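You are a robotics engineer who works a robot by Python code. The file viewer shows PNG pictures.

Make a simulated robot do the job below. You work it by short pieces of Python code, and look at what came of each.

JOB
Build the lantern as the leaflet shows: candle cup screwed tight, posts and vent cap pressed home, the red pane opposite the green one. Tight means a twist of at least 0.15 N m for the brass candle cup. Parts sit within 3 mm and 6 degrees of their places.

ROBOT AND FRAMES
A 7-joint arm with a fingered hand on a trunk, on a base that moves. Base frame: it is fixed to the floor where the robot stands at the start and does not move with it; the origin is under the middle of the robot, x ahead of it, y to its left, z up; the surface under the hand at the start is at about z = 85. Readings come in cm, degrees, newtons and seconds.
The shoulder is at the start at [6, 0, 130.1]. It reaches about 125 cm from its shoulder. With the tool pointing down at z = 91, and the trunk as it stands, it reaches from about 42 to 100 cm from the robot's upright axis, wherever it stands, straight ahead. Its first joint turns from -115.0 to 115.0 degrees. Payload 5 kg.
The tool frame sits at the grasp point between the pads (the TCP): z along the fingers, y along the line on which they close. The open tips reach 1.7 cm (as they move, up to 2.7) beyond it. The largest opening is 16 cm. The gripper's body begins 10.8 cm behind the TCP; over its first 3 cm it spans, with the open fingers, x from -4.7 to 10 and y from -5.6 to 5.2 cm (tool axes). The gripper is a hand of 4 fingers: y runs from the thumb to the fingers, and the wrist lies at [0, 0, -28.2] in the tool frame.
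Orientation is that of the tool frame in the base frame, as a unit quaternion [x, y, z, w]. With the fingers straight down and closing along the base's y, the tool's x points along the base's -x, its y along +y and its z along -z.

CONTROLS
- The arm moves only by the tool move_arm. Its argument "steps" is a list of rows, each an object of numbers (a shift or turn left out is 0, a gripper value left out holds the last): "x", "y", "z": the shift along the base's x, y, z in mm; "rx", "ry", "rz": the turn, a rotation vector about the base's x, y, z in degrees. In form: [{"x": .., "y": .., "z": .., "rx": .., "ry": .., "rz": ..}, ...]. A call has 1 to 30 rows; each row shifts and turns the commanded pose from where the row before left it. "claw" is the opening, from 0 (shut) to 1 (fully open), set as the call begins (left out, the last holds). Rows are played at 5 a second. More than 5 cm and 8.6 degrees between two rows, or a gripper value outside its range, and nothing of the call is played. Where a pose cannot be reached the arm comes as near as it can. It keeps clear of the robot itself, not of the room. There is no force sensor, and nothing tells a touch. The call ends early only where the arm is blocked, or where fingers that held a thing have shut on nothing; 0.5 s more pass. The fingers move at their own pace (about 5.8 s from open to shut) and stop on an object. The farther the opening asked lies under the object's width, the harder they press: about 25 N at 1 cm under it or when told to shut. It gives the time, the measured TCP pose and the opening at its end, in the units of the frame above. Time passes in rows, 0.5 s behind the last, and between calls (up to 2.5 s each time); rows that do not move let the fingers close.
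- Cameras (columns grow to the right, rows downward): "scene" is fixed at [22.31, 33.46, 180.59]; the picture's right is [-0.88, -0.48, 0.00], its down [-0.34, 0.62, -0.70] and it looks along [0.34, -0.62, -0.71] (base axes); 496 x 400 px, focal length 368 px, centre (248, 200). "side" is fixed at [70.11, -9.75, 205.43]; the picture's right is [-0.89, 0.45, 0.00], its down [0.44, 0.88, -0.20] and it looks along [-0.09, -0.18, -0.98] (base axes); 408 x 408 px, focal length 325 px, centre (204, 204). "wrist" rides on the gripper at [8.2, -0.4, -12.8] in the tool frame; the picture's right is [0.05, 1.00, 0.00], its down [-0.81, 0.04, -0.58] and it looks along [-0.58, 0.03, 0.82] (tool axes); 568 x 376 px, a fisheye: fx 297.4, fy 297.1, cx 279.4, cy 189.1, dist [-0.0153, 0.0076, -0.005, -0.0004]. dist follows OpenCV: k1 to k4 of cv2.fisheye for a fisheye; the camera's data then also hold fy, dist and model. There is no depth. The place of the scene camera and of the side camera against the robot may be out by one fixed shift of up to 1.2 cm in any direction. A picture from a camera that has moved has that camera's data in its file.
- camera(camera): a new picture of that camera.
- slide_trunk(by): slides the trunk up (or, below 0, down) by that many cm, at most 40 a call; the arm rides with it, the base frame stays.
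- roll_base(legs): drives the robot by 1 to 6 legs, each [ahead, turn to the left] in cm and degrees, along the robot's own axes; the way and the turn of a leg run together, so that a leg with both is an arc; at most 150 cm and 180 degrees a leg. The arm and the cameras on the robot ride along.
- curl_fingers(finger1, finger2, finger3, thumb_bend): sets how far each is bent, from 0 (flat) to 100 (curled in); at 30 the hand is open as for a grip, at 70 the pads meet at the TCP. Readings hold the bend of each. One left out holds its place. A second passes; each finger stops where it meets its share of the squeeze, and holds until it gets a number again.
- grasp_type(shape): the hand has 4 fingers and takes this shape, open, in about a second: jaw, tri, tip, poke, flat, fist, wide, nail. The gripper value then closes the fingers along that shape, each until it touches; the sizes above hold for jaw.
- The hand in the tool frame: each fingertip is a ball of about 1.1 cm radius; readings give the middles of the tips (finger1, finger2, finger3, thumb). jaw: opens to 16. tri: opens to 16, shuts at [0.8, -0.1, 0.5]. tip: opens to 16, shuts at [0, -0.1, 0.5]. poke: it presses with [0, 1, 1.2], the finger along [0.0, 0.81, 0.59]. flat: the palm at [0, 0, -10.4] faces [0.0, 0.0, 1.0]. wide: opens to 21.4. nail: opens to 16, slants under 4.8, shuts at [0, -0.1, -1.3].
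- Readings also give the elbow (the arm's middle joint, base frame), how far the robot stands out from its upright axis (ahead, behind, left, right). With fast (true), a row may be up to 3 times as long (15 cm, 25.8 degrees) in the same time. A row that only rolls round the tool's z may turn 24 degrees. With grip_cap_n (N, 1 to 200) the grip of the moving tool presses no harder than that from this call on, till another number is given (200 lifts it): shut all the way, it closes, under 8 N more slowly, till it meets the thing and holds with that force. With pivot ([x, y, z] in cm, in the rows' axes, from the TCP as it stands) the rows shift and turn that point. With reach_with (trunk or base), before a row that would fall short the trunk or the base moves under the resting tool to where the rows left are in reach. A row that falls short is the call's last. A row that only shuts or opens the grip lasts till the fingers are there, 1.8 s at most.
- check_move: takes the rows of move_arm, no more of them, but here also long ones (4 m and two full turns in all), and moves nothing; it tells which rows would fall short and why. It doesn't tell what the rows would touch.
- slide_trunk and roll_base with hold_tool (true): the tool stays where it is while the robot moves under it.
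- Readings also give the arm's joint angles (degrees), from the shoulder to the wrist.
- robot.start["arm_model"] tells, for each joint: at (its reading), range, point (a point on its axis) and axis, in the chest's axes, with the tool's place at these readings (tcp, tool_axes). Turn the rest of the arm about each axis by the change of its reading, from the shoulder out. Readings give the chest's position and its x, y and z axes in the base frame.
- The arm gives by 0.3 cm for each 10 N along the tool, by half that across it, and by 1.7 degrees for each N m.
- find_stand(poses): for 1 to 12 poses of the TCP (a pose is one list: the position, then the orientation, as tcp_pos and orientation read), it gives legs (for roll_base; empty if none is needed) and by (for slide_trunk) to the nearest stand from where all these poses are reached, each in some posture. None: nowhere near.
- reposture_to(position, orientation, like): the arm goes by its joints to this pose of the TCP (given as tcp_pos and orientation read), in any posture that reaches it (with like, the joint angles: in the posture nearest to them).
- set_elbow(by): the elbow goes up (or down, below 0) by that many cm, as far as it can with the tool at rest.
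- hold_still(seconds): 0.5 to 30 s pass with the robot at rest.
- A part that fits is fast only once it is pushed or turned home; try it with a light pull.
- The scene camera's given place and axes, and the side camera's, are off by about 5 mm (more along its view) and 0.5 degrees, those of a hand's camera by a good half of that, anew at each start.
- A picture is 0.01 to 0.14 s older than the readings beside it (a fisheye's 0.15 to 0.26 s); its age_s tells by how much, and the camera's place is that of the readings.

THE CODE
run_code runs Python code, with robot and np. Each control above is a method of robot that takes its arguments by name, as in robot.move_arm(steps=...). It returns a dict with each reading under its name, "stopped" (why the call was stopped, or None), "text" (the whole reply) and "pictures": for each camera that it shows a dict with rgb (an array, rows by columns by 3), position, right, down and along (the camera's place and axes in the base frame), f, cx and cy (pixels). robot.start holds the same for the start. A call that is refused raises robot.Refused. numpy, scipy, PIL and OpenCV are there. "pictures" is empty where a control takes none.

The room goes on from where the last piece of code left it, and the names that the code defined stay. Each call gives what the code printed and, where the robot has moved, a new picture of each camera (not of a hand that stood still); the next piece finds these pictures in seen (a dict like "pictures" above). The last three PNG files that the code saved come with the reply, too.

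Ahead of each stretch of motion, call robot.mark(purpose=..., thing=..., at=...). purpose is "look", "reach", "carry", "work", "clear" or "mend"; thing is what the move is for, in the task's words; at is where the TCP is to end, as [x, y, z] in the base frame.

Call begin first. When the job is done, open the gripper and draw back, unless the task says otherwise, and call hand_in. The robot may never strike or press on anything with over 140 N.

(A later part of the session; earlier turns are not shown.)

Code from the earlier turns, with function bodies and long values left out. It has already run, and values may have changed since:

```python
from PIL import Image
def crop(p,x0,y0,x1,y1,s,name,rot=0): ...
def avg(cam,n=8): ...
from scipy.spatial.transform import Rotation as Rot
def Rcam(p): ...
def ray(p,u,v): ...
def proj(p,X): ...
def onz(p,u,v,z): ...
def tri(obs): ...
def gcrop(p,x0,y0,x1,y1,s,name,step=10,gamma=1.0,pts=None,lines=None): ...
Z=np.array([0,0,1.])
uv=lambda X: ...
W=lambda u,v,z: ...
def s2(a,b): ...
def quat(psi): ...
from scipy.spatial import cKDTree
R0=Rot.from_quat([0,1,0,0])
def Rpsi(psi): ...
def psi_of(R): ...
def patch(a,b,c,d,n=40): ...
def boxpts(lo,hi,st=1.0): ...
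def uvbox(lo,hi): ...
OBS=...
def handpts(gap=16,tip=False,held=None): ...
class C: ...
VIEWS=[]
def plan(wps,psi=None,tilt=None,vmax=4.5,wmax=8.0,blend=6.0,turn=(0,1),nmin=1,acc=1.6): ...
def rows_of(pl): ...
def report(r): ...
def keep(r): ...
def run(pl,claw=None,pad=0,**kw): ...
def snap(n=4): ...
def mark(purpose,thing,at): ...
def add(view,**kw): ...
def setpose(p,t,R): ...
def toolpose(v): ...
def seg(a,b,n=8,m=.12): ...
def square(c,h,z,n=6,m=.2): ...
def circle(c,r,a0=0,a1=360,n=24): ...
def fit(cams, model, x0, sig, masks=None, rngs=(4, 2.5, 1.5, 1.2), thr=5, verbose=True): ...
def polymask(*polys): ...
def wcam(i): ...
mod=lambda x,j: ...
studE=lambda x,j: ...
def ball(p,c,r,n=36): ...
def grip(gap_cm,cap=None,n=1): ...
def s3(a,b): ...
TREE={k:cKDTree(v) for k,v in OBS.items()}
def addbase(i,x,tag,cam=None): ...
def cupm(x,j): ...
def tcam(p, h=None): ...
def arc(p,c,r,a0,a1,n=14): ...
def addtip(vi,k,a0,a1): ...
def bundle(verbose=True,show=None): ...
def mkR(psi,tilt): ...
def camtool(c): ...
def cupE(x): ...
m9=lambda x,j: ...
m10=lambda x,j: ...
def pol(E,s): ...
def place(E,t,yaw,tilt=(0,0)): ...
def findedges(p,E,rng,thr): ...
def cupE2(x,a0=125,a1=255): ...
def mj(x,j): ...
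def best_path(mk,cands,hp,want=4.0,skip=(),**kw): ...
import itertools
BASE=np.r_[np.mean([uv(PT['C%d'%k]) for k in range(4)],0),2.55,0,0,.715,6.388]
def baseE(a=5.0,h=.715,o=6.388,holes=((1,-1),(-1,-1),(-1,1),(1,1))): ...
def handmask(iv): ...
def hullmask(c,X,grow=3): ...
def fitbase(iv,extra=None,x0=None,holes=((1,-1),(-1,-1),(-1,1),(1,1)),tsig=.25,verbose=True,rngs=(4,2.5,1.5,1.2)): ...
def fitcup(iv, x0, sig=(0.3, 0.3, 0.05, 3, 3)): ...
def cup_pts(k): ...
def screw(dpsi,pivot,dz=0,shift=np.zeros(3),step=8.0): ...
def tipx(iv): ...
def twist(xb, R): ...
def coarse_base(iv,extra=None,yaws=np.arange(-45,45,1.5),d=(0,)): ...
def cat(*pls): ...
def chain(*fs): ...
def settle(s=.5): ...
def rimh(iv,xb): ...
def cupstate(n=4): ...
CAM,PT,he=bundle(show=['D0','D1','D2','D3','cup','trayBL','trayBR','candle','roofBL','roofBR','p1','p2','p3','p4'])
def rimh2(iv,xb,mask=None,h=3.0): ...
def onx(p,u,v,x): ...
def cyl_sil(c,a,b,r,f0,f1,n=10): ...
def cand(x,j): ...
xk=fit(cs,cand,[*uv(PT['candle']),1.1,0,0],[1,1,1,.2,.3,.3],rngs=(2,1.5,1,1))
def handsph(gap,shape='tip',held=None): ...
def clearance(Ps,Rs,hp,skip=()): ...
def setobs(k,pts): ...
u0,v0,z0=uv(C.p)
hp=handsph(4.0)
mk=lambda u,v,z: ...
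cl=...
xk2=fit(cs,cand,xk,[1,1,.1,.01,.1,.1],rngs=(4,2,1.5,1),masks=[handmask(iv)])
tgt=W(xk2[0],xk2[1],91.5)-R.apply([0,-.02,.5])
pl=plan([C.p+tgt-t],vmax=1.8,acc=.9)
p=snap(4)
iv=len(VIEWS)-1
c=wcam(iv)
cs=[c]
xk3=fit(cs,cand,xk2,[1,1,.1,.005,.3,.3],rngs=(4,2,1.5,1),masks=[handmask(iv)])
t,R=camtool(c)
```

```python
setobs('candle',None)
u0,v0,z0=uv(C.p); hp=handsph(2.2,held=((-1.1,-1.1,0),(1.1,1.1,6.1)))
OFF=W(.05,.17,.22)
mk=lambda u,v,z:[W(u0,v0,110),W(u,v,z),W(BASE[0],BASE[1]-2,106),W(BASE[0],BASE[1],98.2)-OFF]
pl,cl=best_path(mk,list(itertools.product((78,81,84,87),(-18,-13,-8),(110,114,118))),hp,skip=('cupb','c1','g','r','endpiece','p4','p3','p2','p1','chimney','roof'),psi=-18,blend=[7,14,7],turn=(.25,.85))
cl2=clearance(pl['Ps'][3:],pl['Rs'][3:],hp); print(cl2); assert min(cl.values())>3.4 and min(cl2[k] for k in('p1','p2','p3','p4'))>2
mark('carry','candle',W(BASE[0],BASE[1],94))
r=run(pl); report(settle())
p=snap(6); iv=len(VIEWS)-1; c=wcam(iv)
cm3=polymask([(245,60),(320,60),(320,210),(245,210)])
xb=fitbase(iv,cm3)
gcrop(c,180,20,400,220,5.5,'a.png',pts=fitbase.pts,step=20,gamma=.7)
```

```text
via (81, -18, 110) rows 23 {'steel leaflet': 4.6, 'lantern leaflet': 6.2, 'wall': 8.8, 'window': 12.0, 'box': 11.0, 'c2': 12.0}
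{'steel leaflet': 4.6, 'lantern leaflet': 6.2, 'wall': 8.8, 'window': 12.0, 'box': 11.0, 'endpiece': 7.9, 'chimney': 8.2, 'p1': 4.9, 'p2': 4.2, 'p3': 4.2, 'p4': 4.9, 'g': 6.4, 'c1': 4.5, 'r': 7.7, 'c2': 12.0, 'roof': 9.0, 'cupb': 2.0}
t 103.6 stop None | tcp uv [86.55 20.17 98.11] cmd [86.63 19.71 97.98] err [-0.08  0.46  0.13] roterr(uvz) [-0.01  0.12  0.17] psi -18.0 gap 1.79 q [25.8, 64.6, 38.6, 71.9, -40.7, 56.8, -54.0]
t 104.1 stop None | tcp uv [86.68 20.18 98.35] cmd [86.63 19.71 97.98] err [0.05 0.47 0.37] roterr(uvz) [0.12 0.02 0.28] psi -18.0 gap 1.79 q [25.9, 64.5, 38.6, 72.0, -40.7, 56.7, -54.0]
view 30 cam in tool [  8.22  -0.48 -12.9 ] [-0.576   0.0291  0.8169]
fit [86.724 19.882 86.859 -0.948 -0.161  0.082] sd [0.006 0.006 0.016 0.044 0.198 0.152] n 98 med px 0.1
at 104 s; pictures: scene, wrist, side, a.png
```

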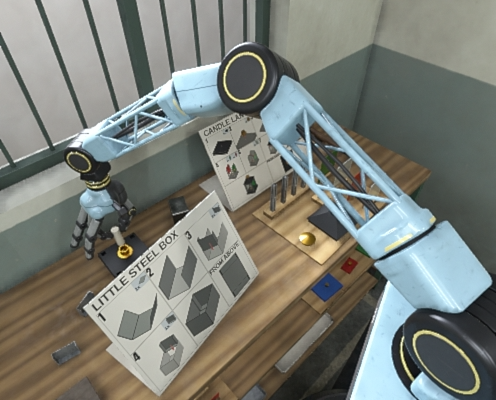

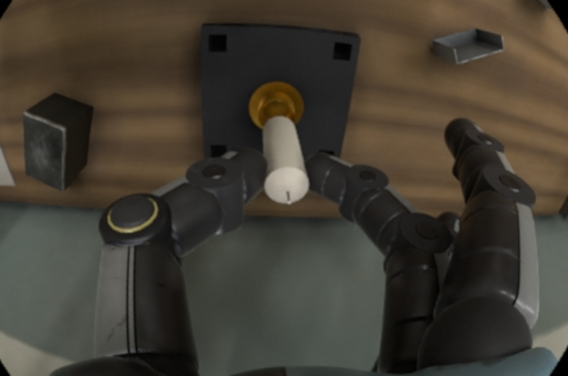

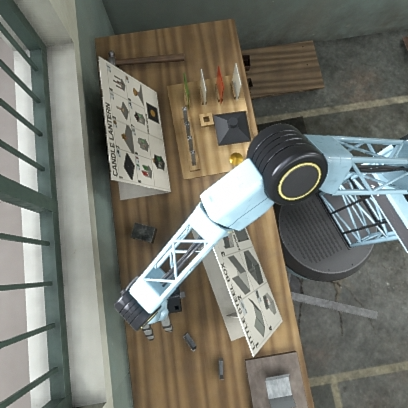

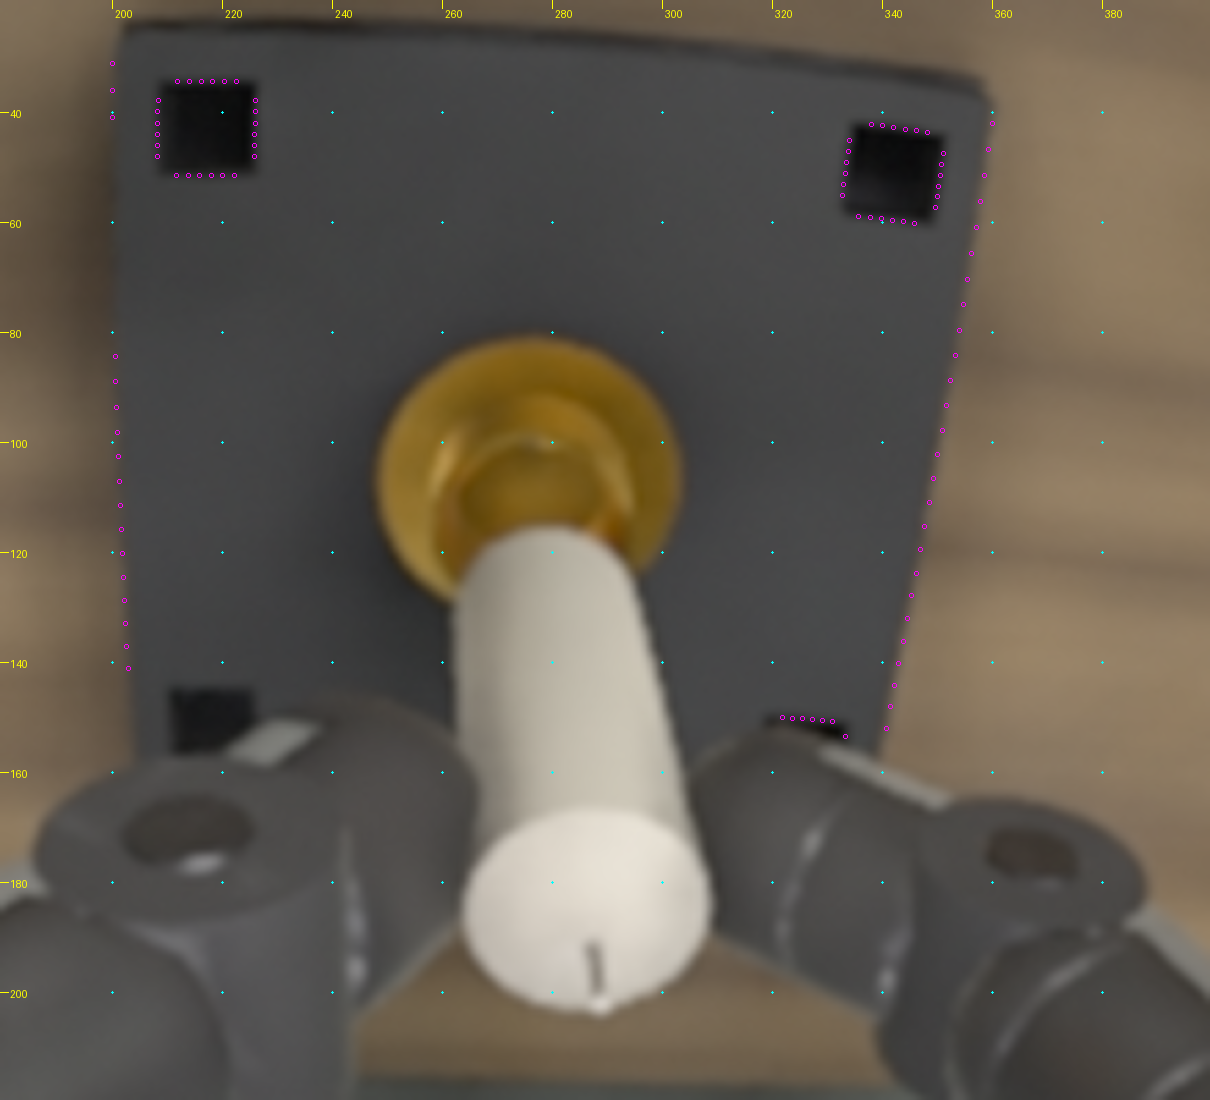

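```python
def xform(E,t,R): return np.hstack([R.apply(E[:,:3])+t,R.apply(E[:,3:6]),E[:,6:]])
def candT(p,x):  # x: top (tool), tilt x,y, length, radius
    Rk=Rot.from_rotvec(np.radians([x[3],x[4],0]))*R0; bot=x[:3]+Rk.apply([0,0,-x[5]])
    E=np.vstack([pol(circle((0,0,0),x[6],15,345,30),-1),pol(circle((0,0,-x[5]),x[6],105,255,16),-1)])
    return np.vstack([xform(E,x[:3],Rk),pol(cyl_sil(p,bot,x[:3],x[6],.05,.6,12),0)])
def fitcand(iv,x0):
    p=tcam(VIEWS[iv]); x0=np.array(x0); x0[5]=6.58; x0[6]=1.078
    x=fit([p],lambda x,j:candT(p,x),x0,[.3,.3,.08,5,5,.08,.01],rngs=(4,2,1.5,1)); return x
kc=fitcand(iv,[-.05,.07,-.65,3,0,6.6,1.078])
t,R=camtool(c); Rk=Rot.from_rotvec(np.radians([kc[3],kc[4],0]))*R0
top=uv(t+R.apply(kc[:3])); bot=uv(t+R.apply(kc[:3]+Rk.apply([0,0,-kc[5]]))); print('top',top-xb[:3],'bot',bot-xb[:3])
A5=avg('scene',6); cS=setpose(A5,CAM['sc']['position'],Rot.from_matrix(Rcam(CAM['sc'])))
I=[gcrop(tcam(VIEWS[iv]),235,105,335,215,6,None,pts=candT(tcam(VIEWS[iv]),kc)[:,:3],step=20,gamma=.7),gcrop(cS,95,215,145,270,12,None,pts=[W(*top),W(*bot),W(xb[0],xb[1],89.87)])]
Image.fromarray(np.hstack(I)).save('a.png')
```

```text
fit [-0.08   0.107 -0.633  3.62   0.272  6.378  1.093] sd [0.043 0.006 0.062 0.084 0.229 0.061 0.006] n 69 med px 0.11
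top [ 0.02598956  0.34758694 12.17135864] bot [-0.01401044  0.12758694  5.80135864]
at 104 s; pictures: a.png
```

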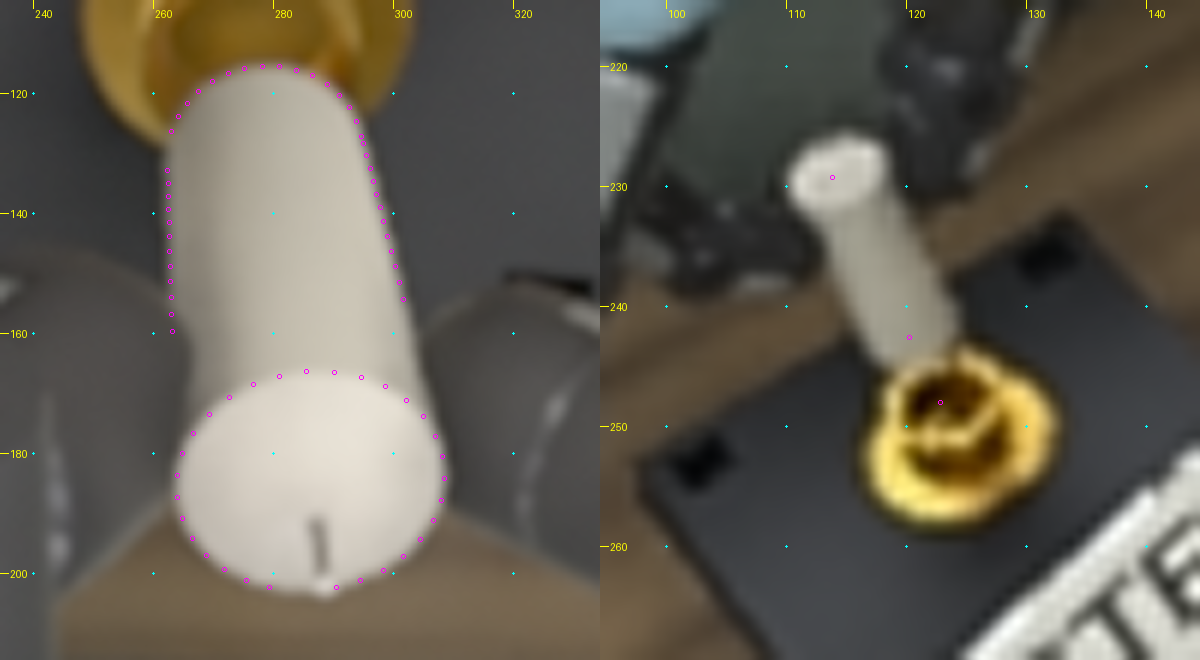

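```python
def cmd_for(t,R,pt,target,psi=None,tilt=None):
    Rn=mkR(C.psi if psi is None else psi,C.tilt if tilt is None else tilt)*C.R.inv()*R
    return C.p+(target-Rn.apply(pt))-t
foot=kc[:3]+Rk.apply([0,0,-kc[5]])+np.array([-.03,0,.08]); tl=np.array([-3.4,0,0])
p1=cmd_for(t,R,foot,W(*xb[:3])+Z*3.8,tilt=tl)
r=run(chain(lambda:plan([p1],tilt=tl,vmax=1.2,acc=1.2),lambda:plan([p1-Z*1.6],vmax=.6,acc=.6))); report(settle())
def candstate():
    global kc
    p=snap(4); iv=len(VIEWS)-1; c=wcam(iv); xb=fitbase(iv,cm3); t,R=camtool(c); pt=tcam(p)
    f=lambda x,j:np.delete(candT(pt,x),np.s_[30:46],0)
    kc=fit([pt],f,kc,[.3,.3,.3,3,.5,.01,.002],rngs=(4,2,1.5,1)); Rk=Rot.from_rotvec(np.radians([kc[3],kc[4],0]))*R0
    top=uv(t+R.apply(kc[:3])); bot=uv(t+R.apply(kc[:3]+Rk.apply([0,0,-kc[5]]))); print('top',(top-xb[:3]).round(2),'bot',(bot-xb[:3]).round(2),'tool(by base)-cmd',(uv(t-C.p)+BASE[:3]-xb[:3]).round(2))
    gcrop(c,180,40,400,220,5.5,'a.png',step=20,gamma=.7); return xb,t,R
xb,t,R=candstate()
```

```text
t 105.9 stop None | tcp uv [86.64 19.64 94.86] cmd [86.61 19.39 94.46] err [0.03 0.25 0.4 ] roterr(uvz) [ 0.2  -0.01  0.15] psi -18.0 gap 1.78 q [26.8, 66.9, 38.2, 72.2, -40.8, 53.4, -55.0]
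t 106.4 stop None | tcp uv [86.64 19.64 94.87] cmd [86.61 19.39 94.46] err [0.03 0.24 0.41] roterr(uvz) [ 0.22 -0.13  0.15] psi -18.0 gap 1.78 q [26.8, 66.9, 38.2, 72.3, -40.8, 53.3, -55.0]
view 31 cam in tool [  8.36  -0.53 -12.83] [-0.5758  0.0293  0.8171]
fit [86.599 19.865 86.895 -1.008 -0.251 -0.071] sd [0.005 0.006 0.017 0.047 0.192 0.17 ] n 85 med px 0.1
fit [-0.091  0.07  -0.602  1.622  0.343  6.378  1.093] sd [0.024 0.005 0.035 0.084 0.258 0.01  0.002] n 53 med px 0.1
top [ 0.05 -0.27  8.59] bot [ 0.03 -0.06  2.22] tool(by base)-cmd [0.03 0.19 0.37]
at 106 s; pictures: scene, wrist, side, a.png
```

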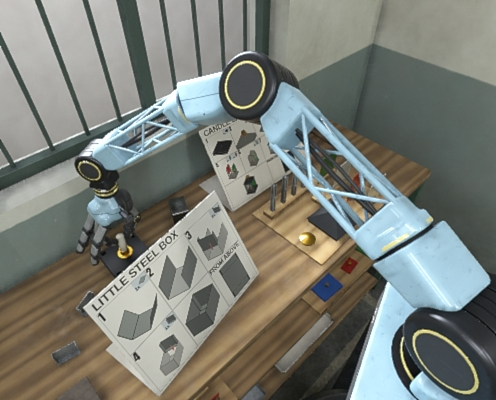

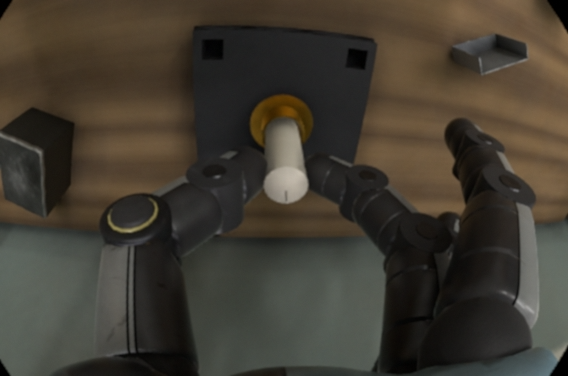

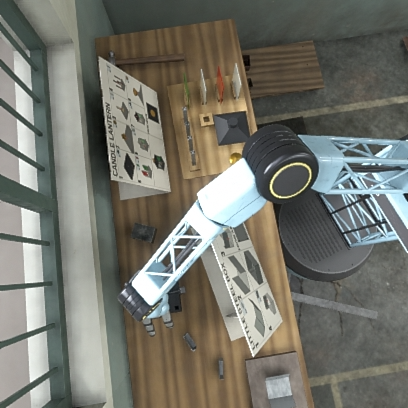

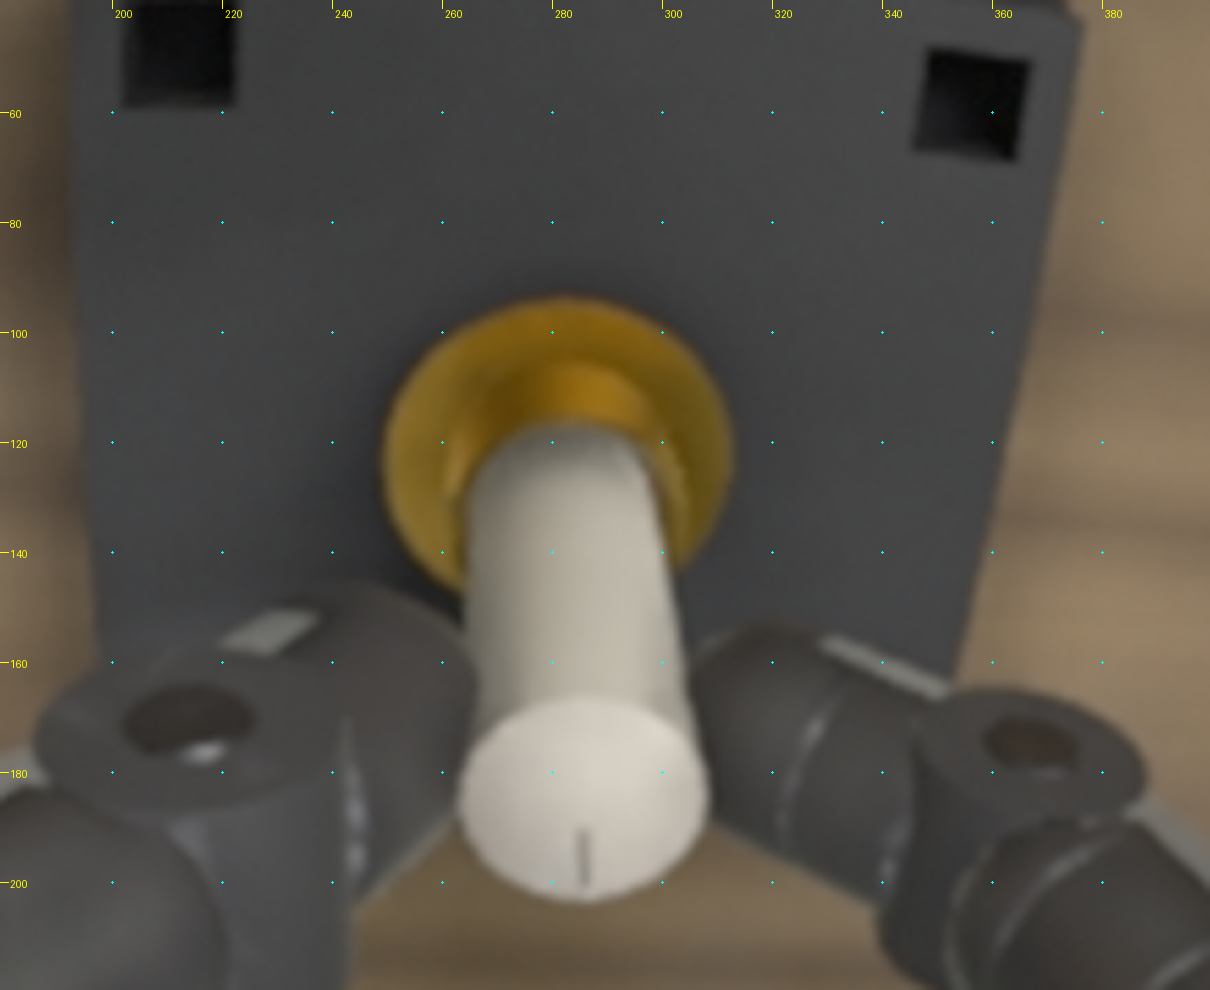

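```python
r=run(plan([C.p+W(-.03,.2,-.4),C.p+W(-.03,.22,-1.3)],vmax=.5,acc=.5,blend=.2)); report(settle())
xb,t,R=candstate()
```

```text
t 107.7 stop None | tcp uv [86.61 19.84 93.86] cmd [86.58 19.61 93.16] err [0.03 0.23 0.7 ] roterr(uvz) [-0.14 -0.07  0.28] psi -18.0 gap 1.78 q [26.3, 67.6, 37.7, 71.9, -41.0, 52.8, -54.8]
t 108.2 stop None | tcp uv [86.61 19.86 93.86] cmd [86.58 19.61 93.16] err [0.03 0.25 0.7 ] roterr(uvz) [-0.14 -0.07  0.28] psi -18.0 gap 1.78 q [26.3, 67.6, 37.7, 71.9, -41.0, 52.8, -54.8]
view 32 cam in tool [  8.25  -0.45 -13.03] [-0.5777  0.0307  0.8157]
fit [86.628 19.905 86.943 -0.991 -0.314 -0.097] sd [0.005 0.006 0.015 0.045 0.185 0.167] n 85 med px 0.1
fit [-0.085  0.108 -0.665  3.468  0.591  6.378  1.093] sd [0.026 0.005 0.037 0.112 0.283 0.01  0.002] n 50 med px 0.11
top [ 0.05 -0.01  7.71] bot [-0.01 -0.02  1.33] tool(by base)-cmd [0.06 0.19 0.71]
at 108 s; pictures: scene, wrist, side, a.png
```

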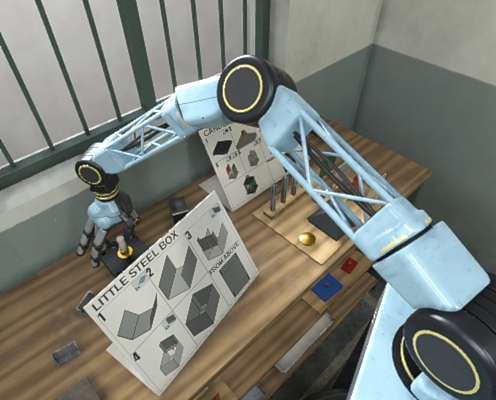

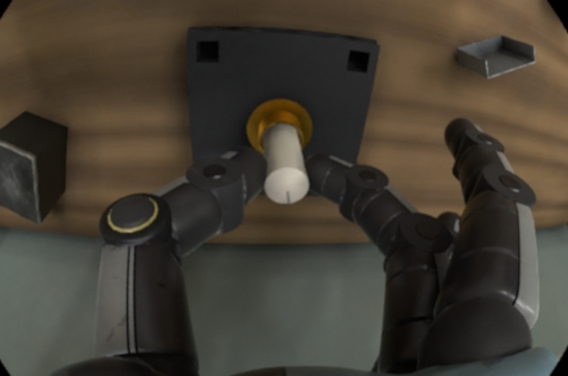

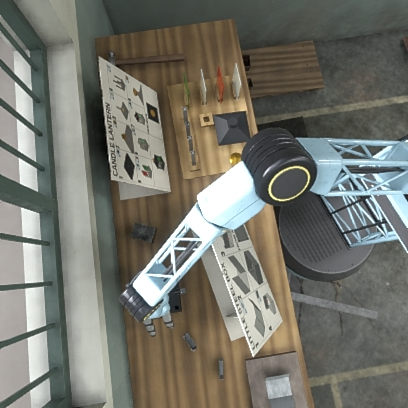

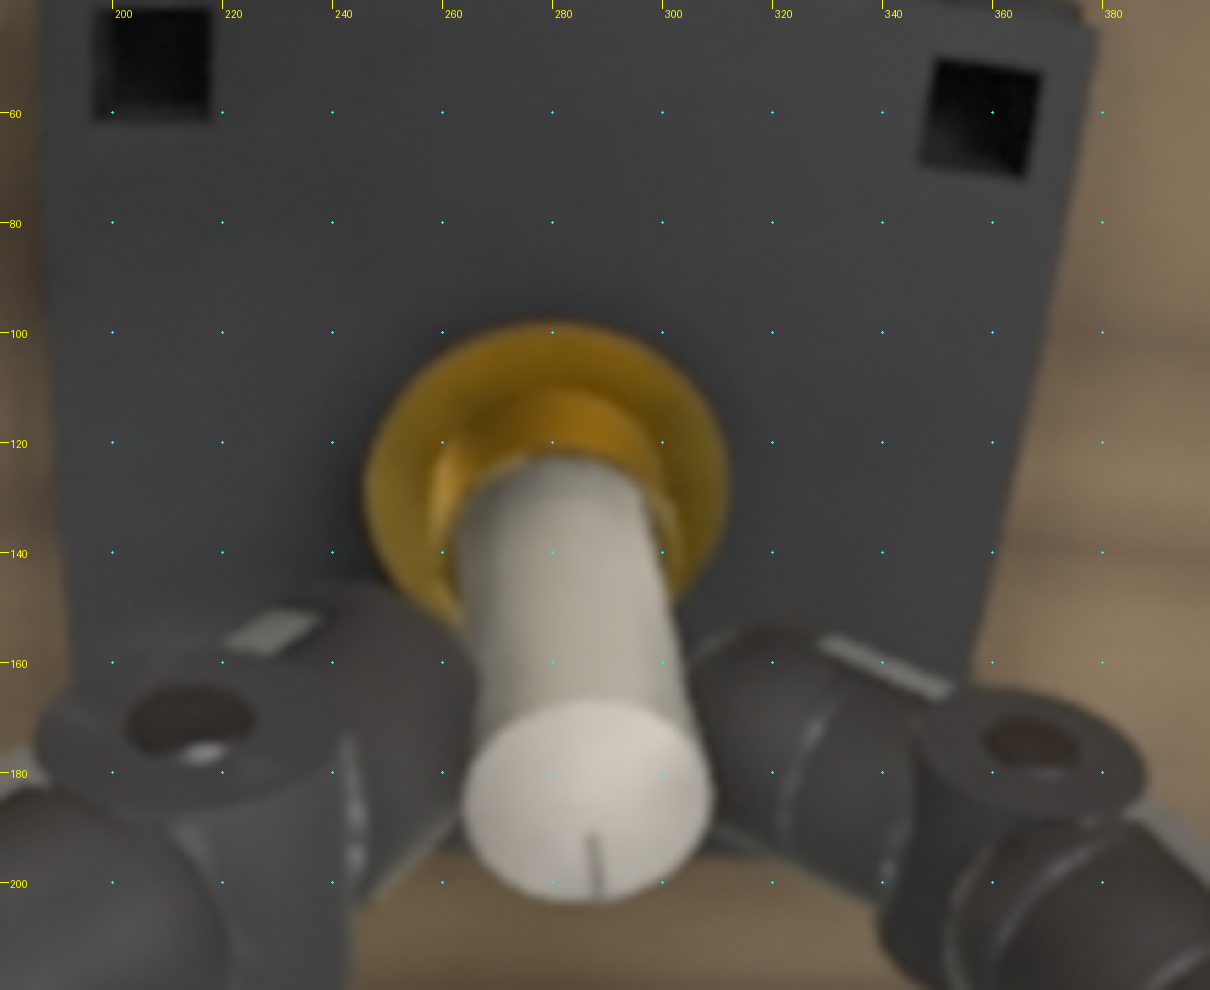

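```python
gcrop(CAM[9],200,165,380,376,5.5,'a.png',gamma=.7)
gcrop(VIEWS[28],205,170,410,350,6,'b.png',gamma=.7)
gcrop(VIEWS[4],120,30,160,75,12,'c.png',gamma=.4)
```

```text
at 108 s; pictures: a.png, b.png, c.png
```

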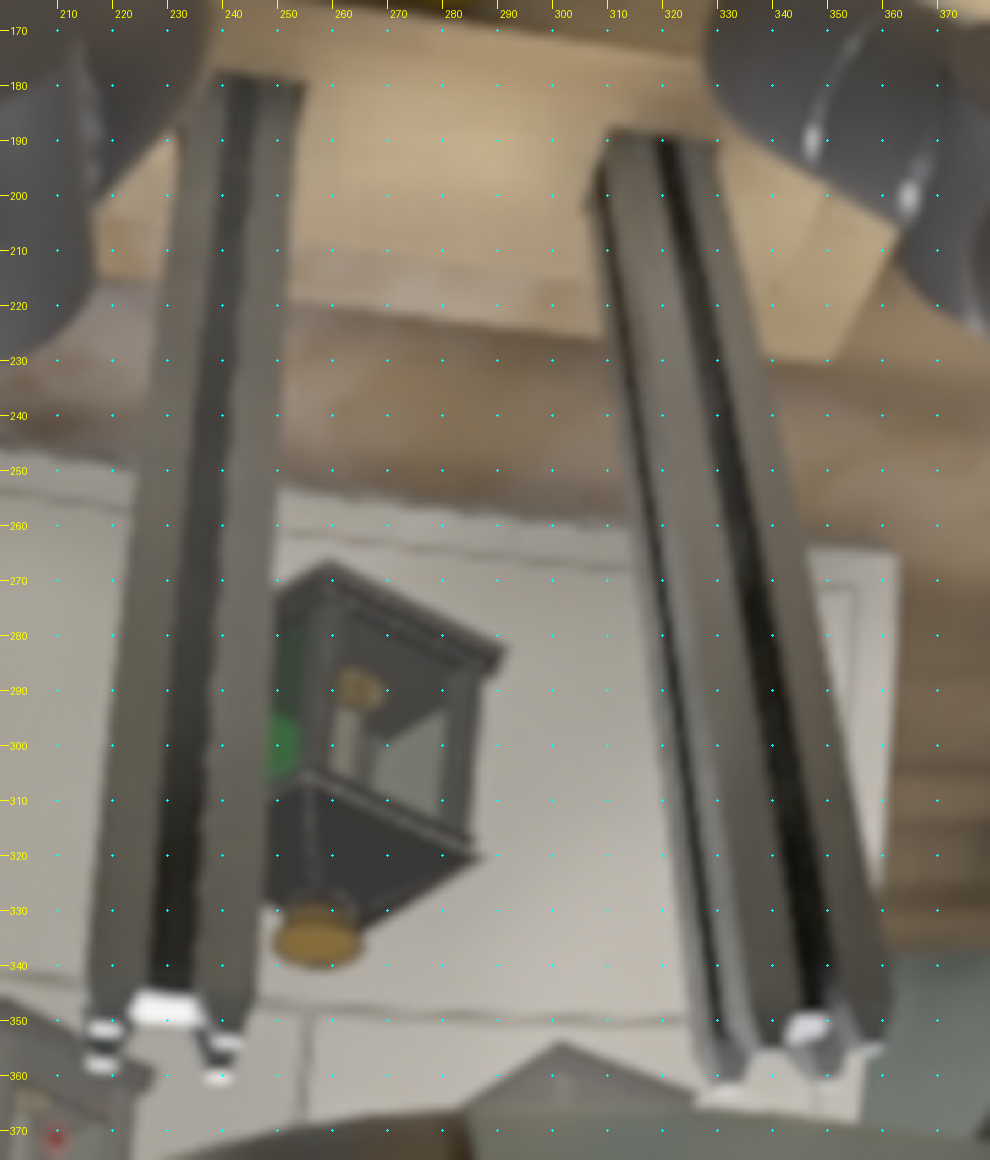

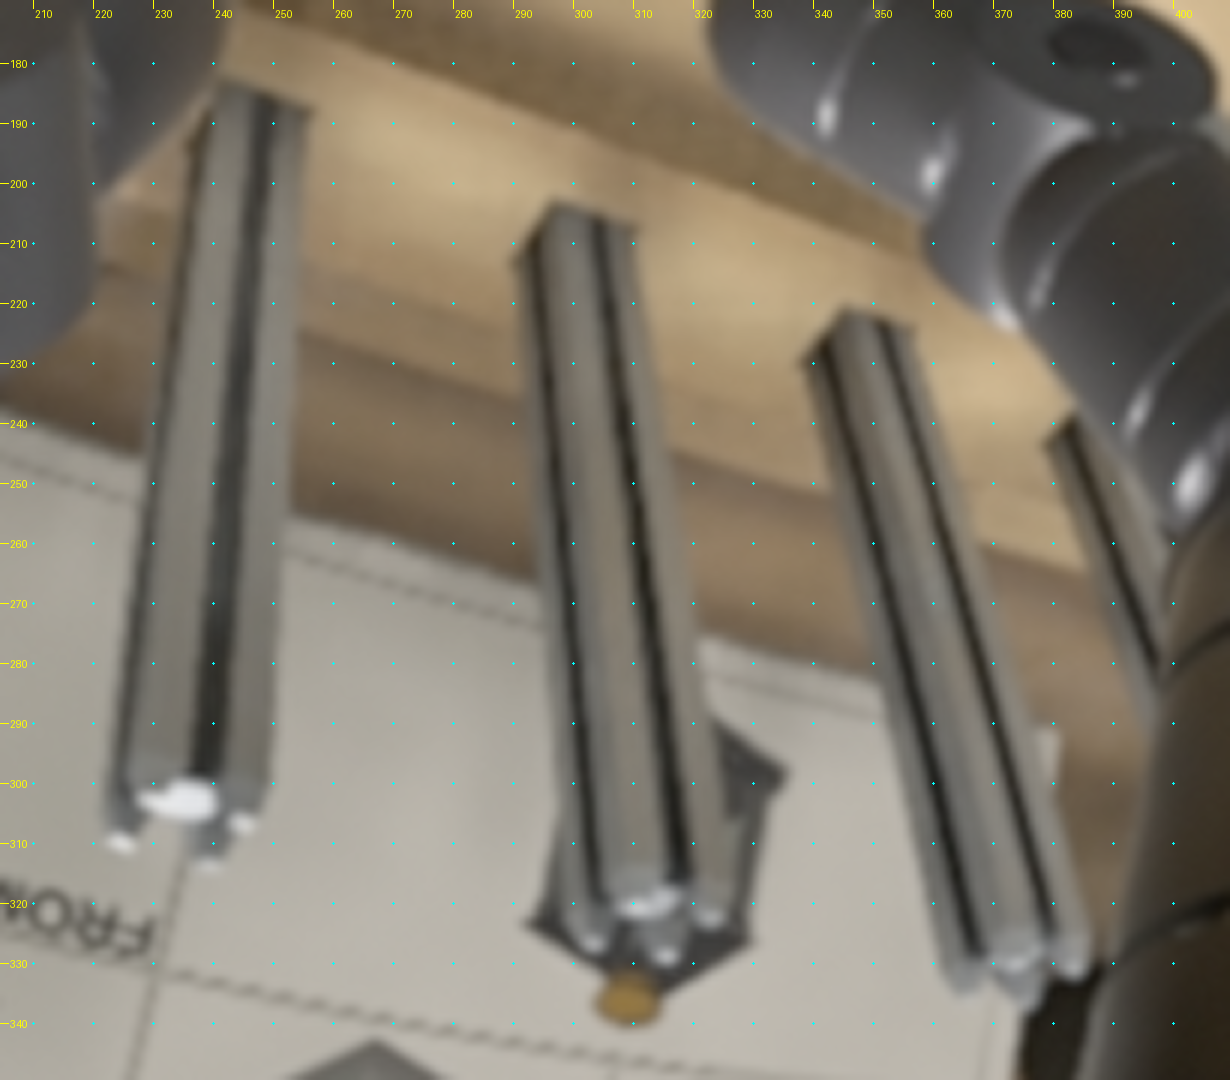

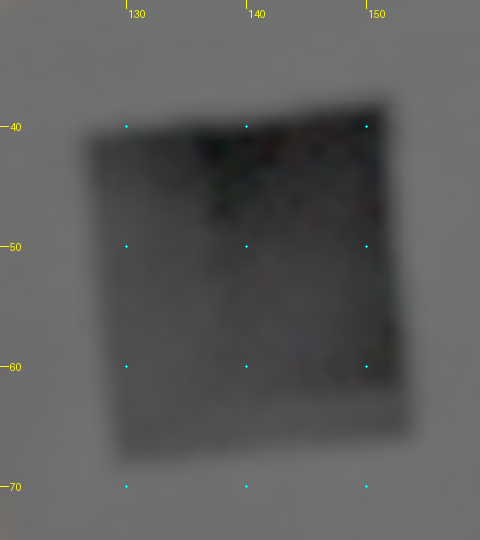

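```python
setobs('cupb',uvbox((BASE[0]-1.3,BASE[1]-1.3,87),(BASE[0]+1.3,BASE[1]+1.3,95.6)))
POSTS={k:uv(PT[k]) for k in('p1','p2','p3','p4')}; print(POSTS)
RACK=np.degrees(np.arctan2(POSTS['p4'][0]-POSTS['p1'][0],POSTS['p1'][1]-POSTS['p4'][1])); print(RACK)
NEAR=('cupb','c1','c2','g','r','endpiece','p4','p3','p2','p1','chimney','roof','L0','L1','L2','L3','Lp')
def to_post(k,gap=3.0):
    u0,v0,z0=uv(C.p); hp=handsph(gap+.5); P_=POSTS[k]
    mk=lambda u,v,z:[W(u0,v0,max(z0+7.5,103)),W(u,v,z),W(P_[0],P_[1],103.2)-OFF]
    pl,cl=best_path(mk,list(itertools.product((74,77,80,83),(-16,-11,-6),(109,113,117,121))),hp,skip=NEAR,psi=-108+RACK,tilt=(-3.8,0,0),blend=[4,14],turn=(.15,.95))
    cl2=clearance(pl['Ps'][3:],pl['Rs'][3:],hp); print({a:b for a,b in cl2.items() if b<6}); assert min(cl.values())>3 and min(cl2.values())>1.2
    mark('reach','post',W(P_[0],P_[1],98.5))
    return pl
pl=to_post('p1')
mark('clear','candle',C.p+Z*7)
r=grip(3.6,n=1)
mark('reach','post',W(*POSTS['p1'][:2],98.5))
r=run(pl); report(settle())
p=snap(6); iv=len(VIEWS)-1; c=wcam(iv)
gcrop(c,200,50,380,250,6,'a.png',step=10,gamma=.7,pts=[PT[k] for k in POSTS])
```

```text
{'p1': array([ 67.8 , -26.09,  99.32]), 'p2': array([ 67.97, -31.54,  99.34]), 'p3': array([ 68.14, -37.08,  99.25]), 'p4': array([ 68.24, -42.52,  99.28])}
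1.5340303598593692
via (77, -6, 109) rows 17 {'steel leaflet': 4.3, 'lantern leaflet': 4.6, 'wall': 8.7, 'window': 12.0, 'box': 12.0}
{'steel leaflet': 4.3, 'lantern leaflet': 4.6, 'p1': 2.2, 'p2': 4.5}
t 110.4 stop None | tcp uv [86.54 19.96 93.55] cmd [86.58 19.61 93.16] err [-0.04  0.35  0.39] roterr(uvz) [-0.16  0.04  0.28] psi -18.0 gap 3.66 q [26.3, 67.7, 37.6, 72.0, -41.0, 52.7, -54.7]
bend [1.0, 61.0, 2.0, 61.0] tips [[3.04, 12.45, -1.41], [-0.05, 2.95, 0.56], [-2.97, 12.53, -1.47], [-0.02, -2.98, 0.4]]
t 114.2 stop None | tcp uv [ 67.89 -26.24 103.37] cmd [ 67.75 -26.26 102.98] err [0.14 0.02 0.39] roterr(uvz) [ 0.39 -0.06  0.13] psi -106.5 gap 3.64 q [58.3, 41.1, 21.0, 104.1, -21.3, 34.8, -9.0]
t 114.7 stop None | tcp uv [ 67.72 -26.13 103.35] cmd [ 67.75 -26.26 102.98] err [-0.03  0.13  0.37] roterr(uvz) [ 0.39 -0.06  0.13] psi -106.5 gap 3.64 q [58.3, 41.1, 20.9, 104.2, -21.3, 34.7, -9.0]
view 33 cam in tool [  7.95  -0.37 -12.85] [-0.5778  0.0299  0.8156]
at 115 s; pictures: scene, wrist, side, a.png
```

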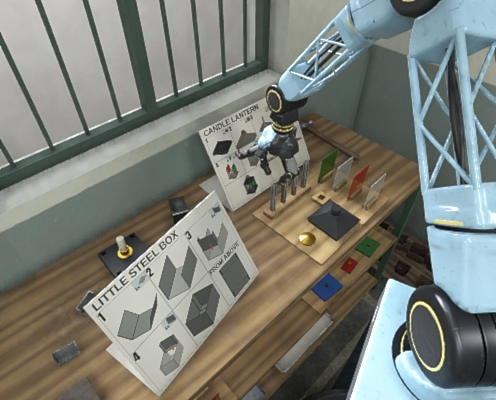

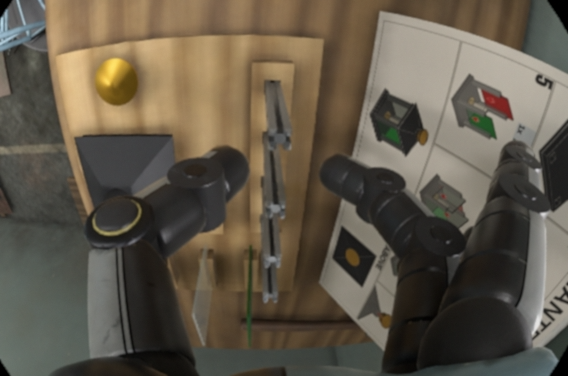

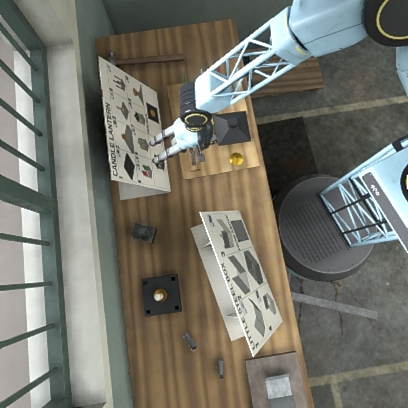

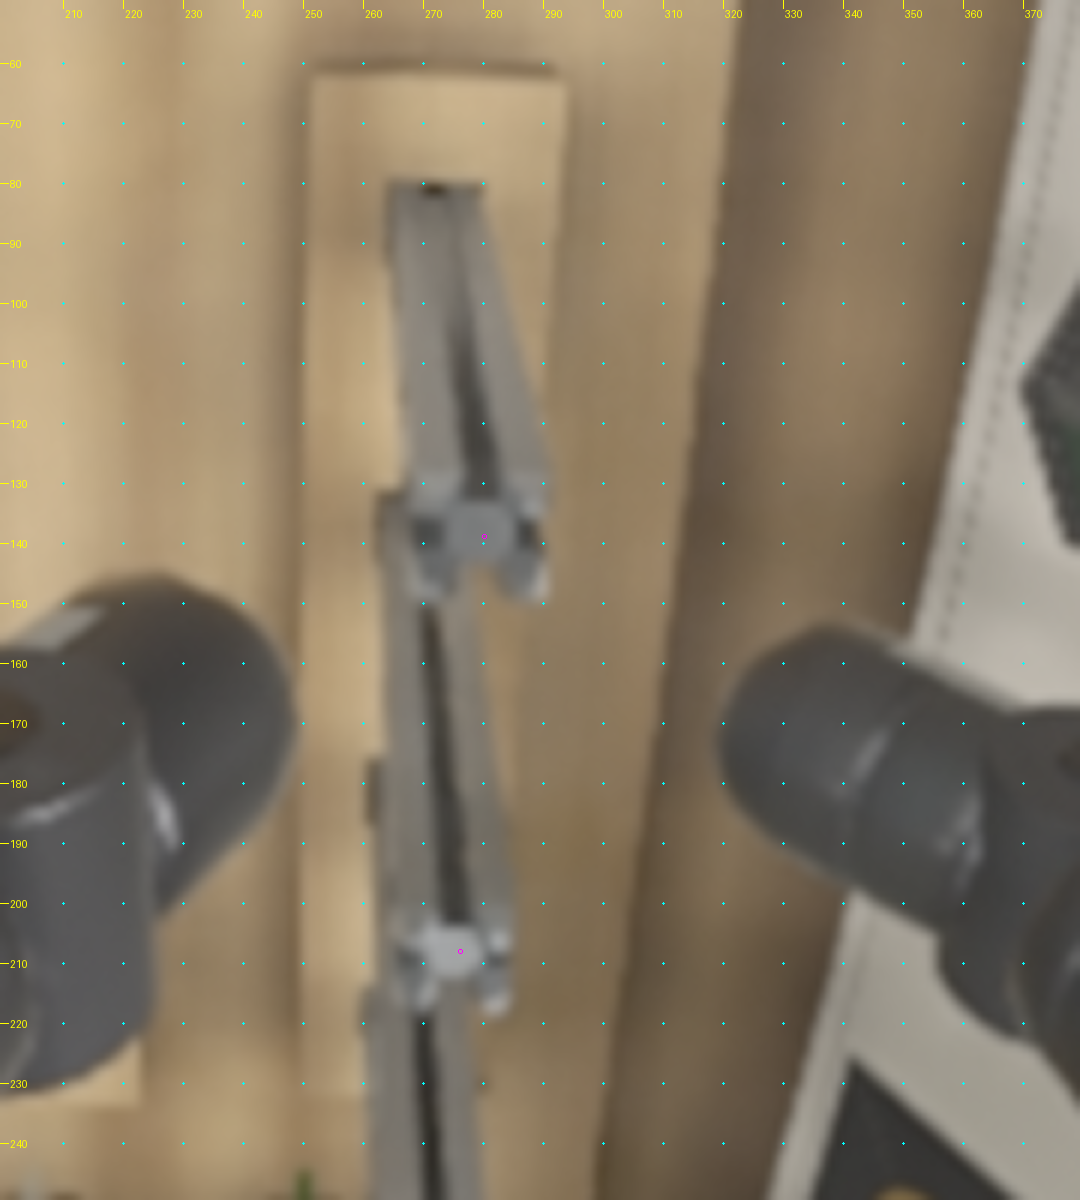

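```python
add(33,p1=(279.3,137.9),p2=(274.8,207.8))
t,R=camtool(c); X=onz(c,279.3,137.9,99.3); print(uv(X))
X[2]=97.8
r=run(plan([cmd_for(t,R,np.array([0,0,.48]),X)],vmax=2,acc=1),claw=2.6/16)
r=grip(0,cap=200)
p=snap(6); iv=len(VIEWS)-1; c=wcam(iv)
gcrop(c,220,80,350,220,8,'a.png',step=10,gamma=.7,pts=[PT[k] for k in POSTS])
```

```text
[ 67.73 -26.04  99.3 ]
t 116.1 stop None | tcp uv [ 67.65 -25.94  98.05] cmd [ 67.72 -26.04  97.88] err [-0.07  0.1   0.17] roterr(uvz) [ 0.39 -0.06  0.13] psi -106.5 gap 2.58 q [56.2, 45.2, 18.2, 104.5, -22.7, 30.0, -7.7]
t 117.8 stop None | tcp uv [ 67.66 -25.93  98.03] cmd [ 67.72 -26.04  97.88] err [-0.05  0.11  0.15] roterr(uvz) [ 0.39 -0.06  0.13] psi -106.5 gap 1.2 q [56.2, 45.2, 18.2, 104.5, -22.7, 29.9, -7.7]
bend [15.0, 68.0, 13.0, 67.0] tips [[2.96, 10.89, -0.17], [0.05, 1.53, 0.51], [-3.0, 10.99, -0.38], [0.01, -1.64, 0.36]]
view 34 cam in tool [  8.18  -0.46 -12.85] [-0.5785  0.0296  0.8151]
at 118 s; pictures: scene, wrist, side, a.png
```

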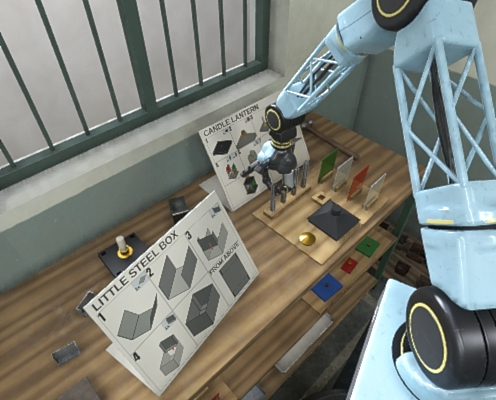

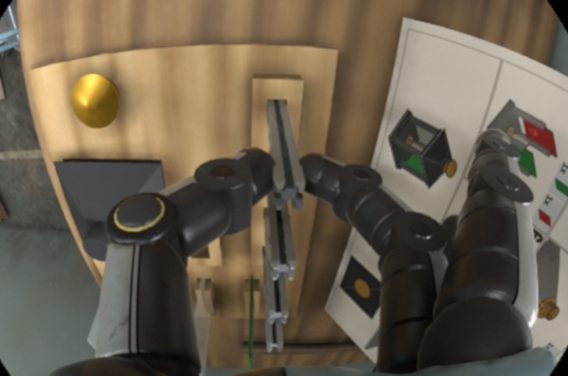

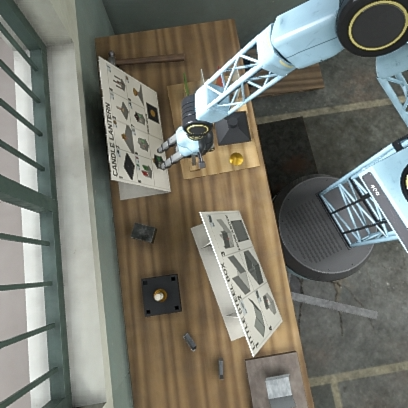

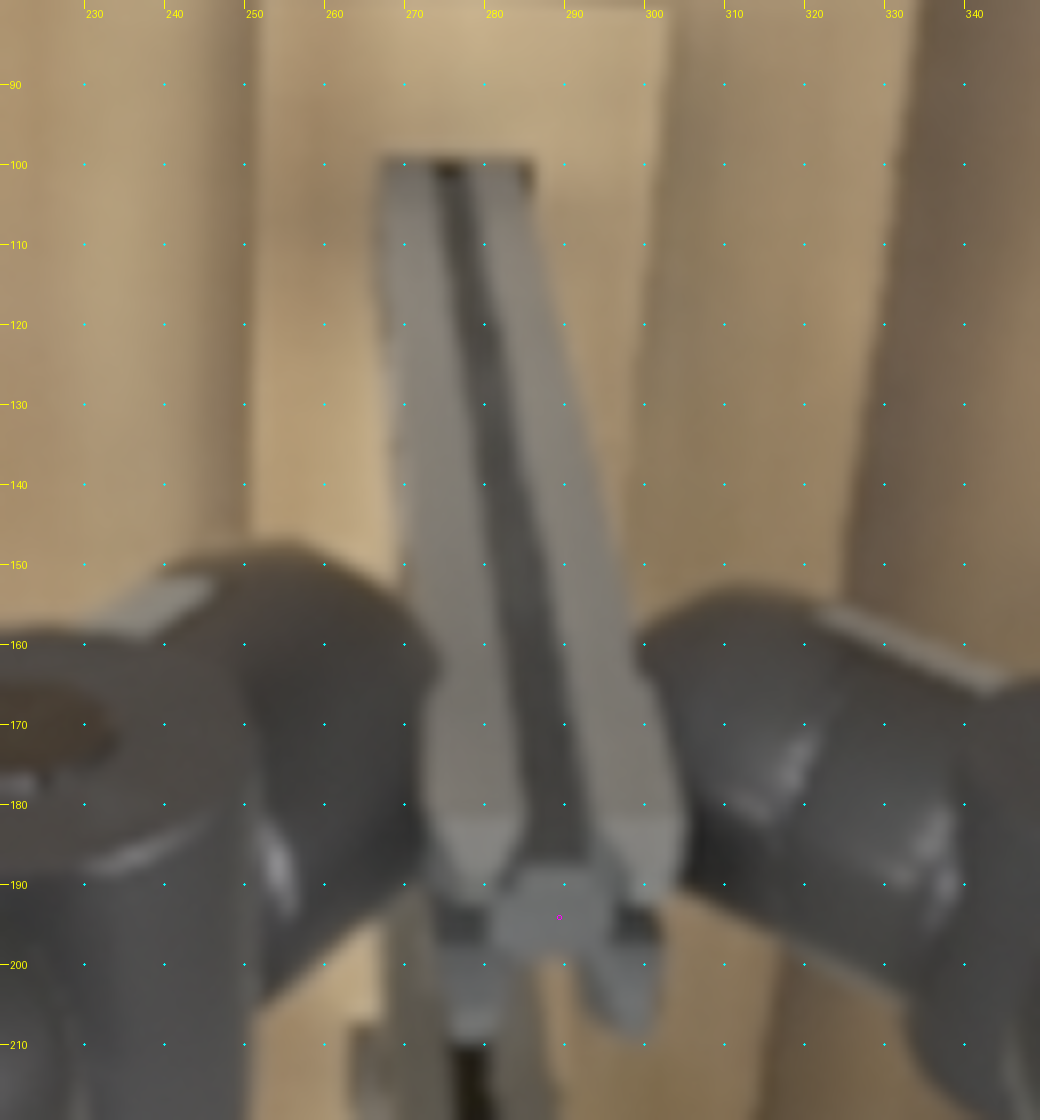

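```python
BASE[:4]=[86.65,19.88,86.87,-1.0]
HOLES=[(1,-1),(-1,-1),(1,1),(-1,1)]
def holeW(h,x=None):
    x=BASE if x is None else x
    return place(np.array([[5*h[0],5*h[1],0,1,0,0.]]),x[:3],x[3],x[4:6])[0,:3]
OFF=W(.03,.22,.3)
def carry_post(k,n):
    setobs(k,None); H=uv(holeW(HOLES[n])); u0,v0,z0=uv(C.p); hp=handsph(1.4,held=((-.7,-.7,-1.5),(.7,1.5,12.2)))
    if n<2: mk=lambda u,v,z:[W(u0,v0,z0+7),W(u,v,z),W(H[0],H[1]-.5,105),W(H[0],H[1],101.3)-OFF]; bl=[4,14,3]
    else: mk=lambda u,v,z:[W(u0,v0,z0+7),W(u,v,z),W(H[0],H[1]-.5,117),W(H[0],H[1],101.3)-OFF]; bl=[4,14,7]
    pl,cl=best_path(mk,list(itertools.product((74,77,80,83),(-16,-11,-6),(109,113,117,121))),hp,skip=NEAR,psi=-18+BASE[3],blend=bl,turn=(.12,.9))
    cl2=clearance(pl['Ps'][3:],pl['Rs'][3:],hp); print({a:b for a,b in cl2.items() if b<6}); assert min(cl.values())>3 and min(cl2.values())>1.2
    mark('carry','post',W(H[0],H[1],98))
    run(pl); report(settle())
carry_post('p1',0)
p=snap(6); iv=len(VIEWS)-1; c=wcam(iv)
gcrop(c,240,70,330,220,8,'a.png',step=10,gamma=.6)
```

```text
via (80, -6, 109) rows 17 {'steel leaflet': 7.0, 'lantern leaflet': 4.7, 'wall': 4.1, 'window': 12.0, 'box': 4.7}
{'lantern leaflet': 4.7, 'wall': 4.1, 'box': 4.7, 'cupb': 3.3}
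t 121.8 stop None | tcp uv [ 91.34  14.85 101.45] cmd [ 91.53  14.57 101.  ] err [-0.19  0.28  0.45] roterr(uvz) [ 0.36  0.11 -0.11] psi -19.0 gap 1.2 q [29.0, 66.1, 39.8, 63.6, -37.3, 61.5, -61.7]
t 122.3 stop None | tcp uv [ 91.35  14.85 101.45] cmd [ 91.53  14.57 101.  ] err [-0.18  0.28  0.45] roterr(uvz) [ 0.37  0.12 -0.24] psi -19.0 gap 1.2 q [29.1, 66.1, 39.9, 63.6, -37.2, 61.4, -61.7]
view 35 cam in tool [  8.28  -0.47 -12.95] [-0.5785  0.0321  0.815 ]
at 122 s; pictures: scene, wrist, side, a.png
```

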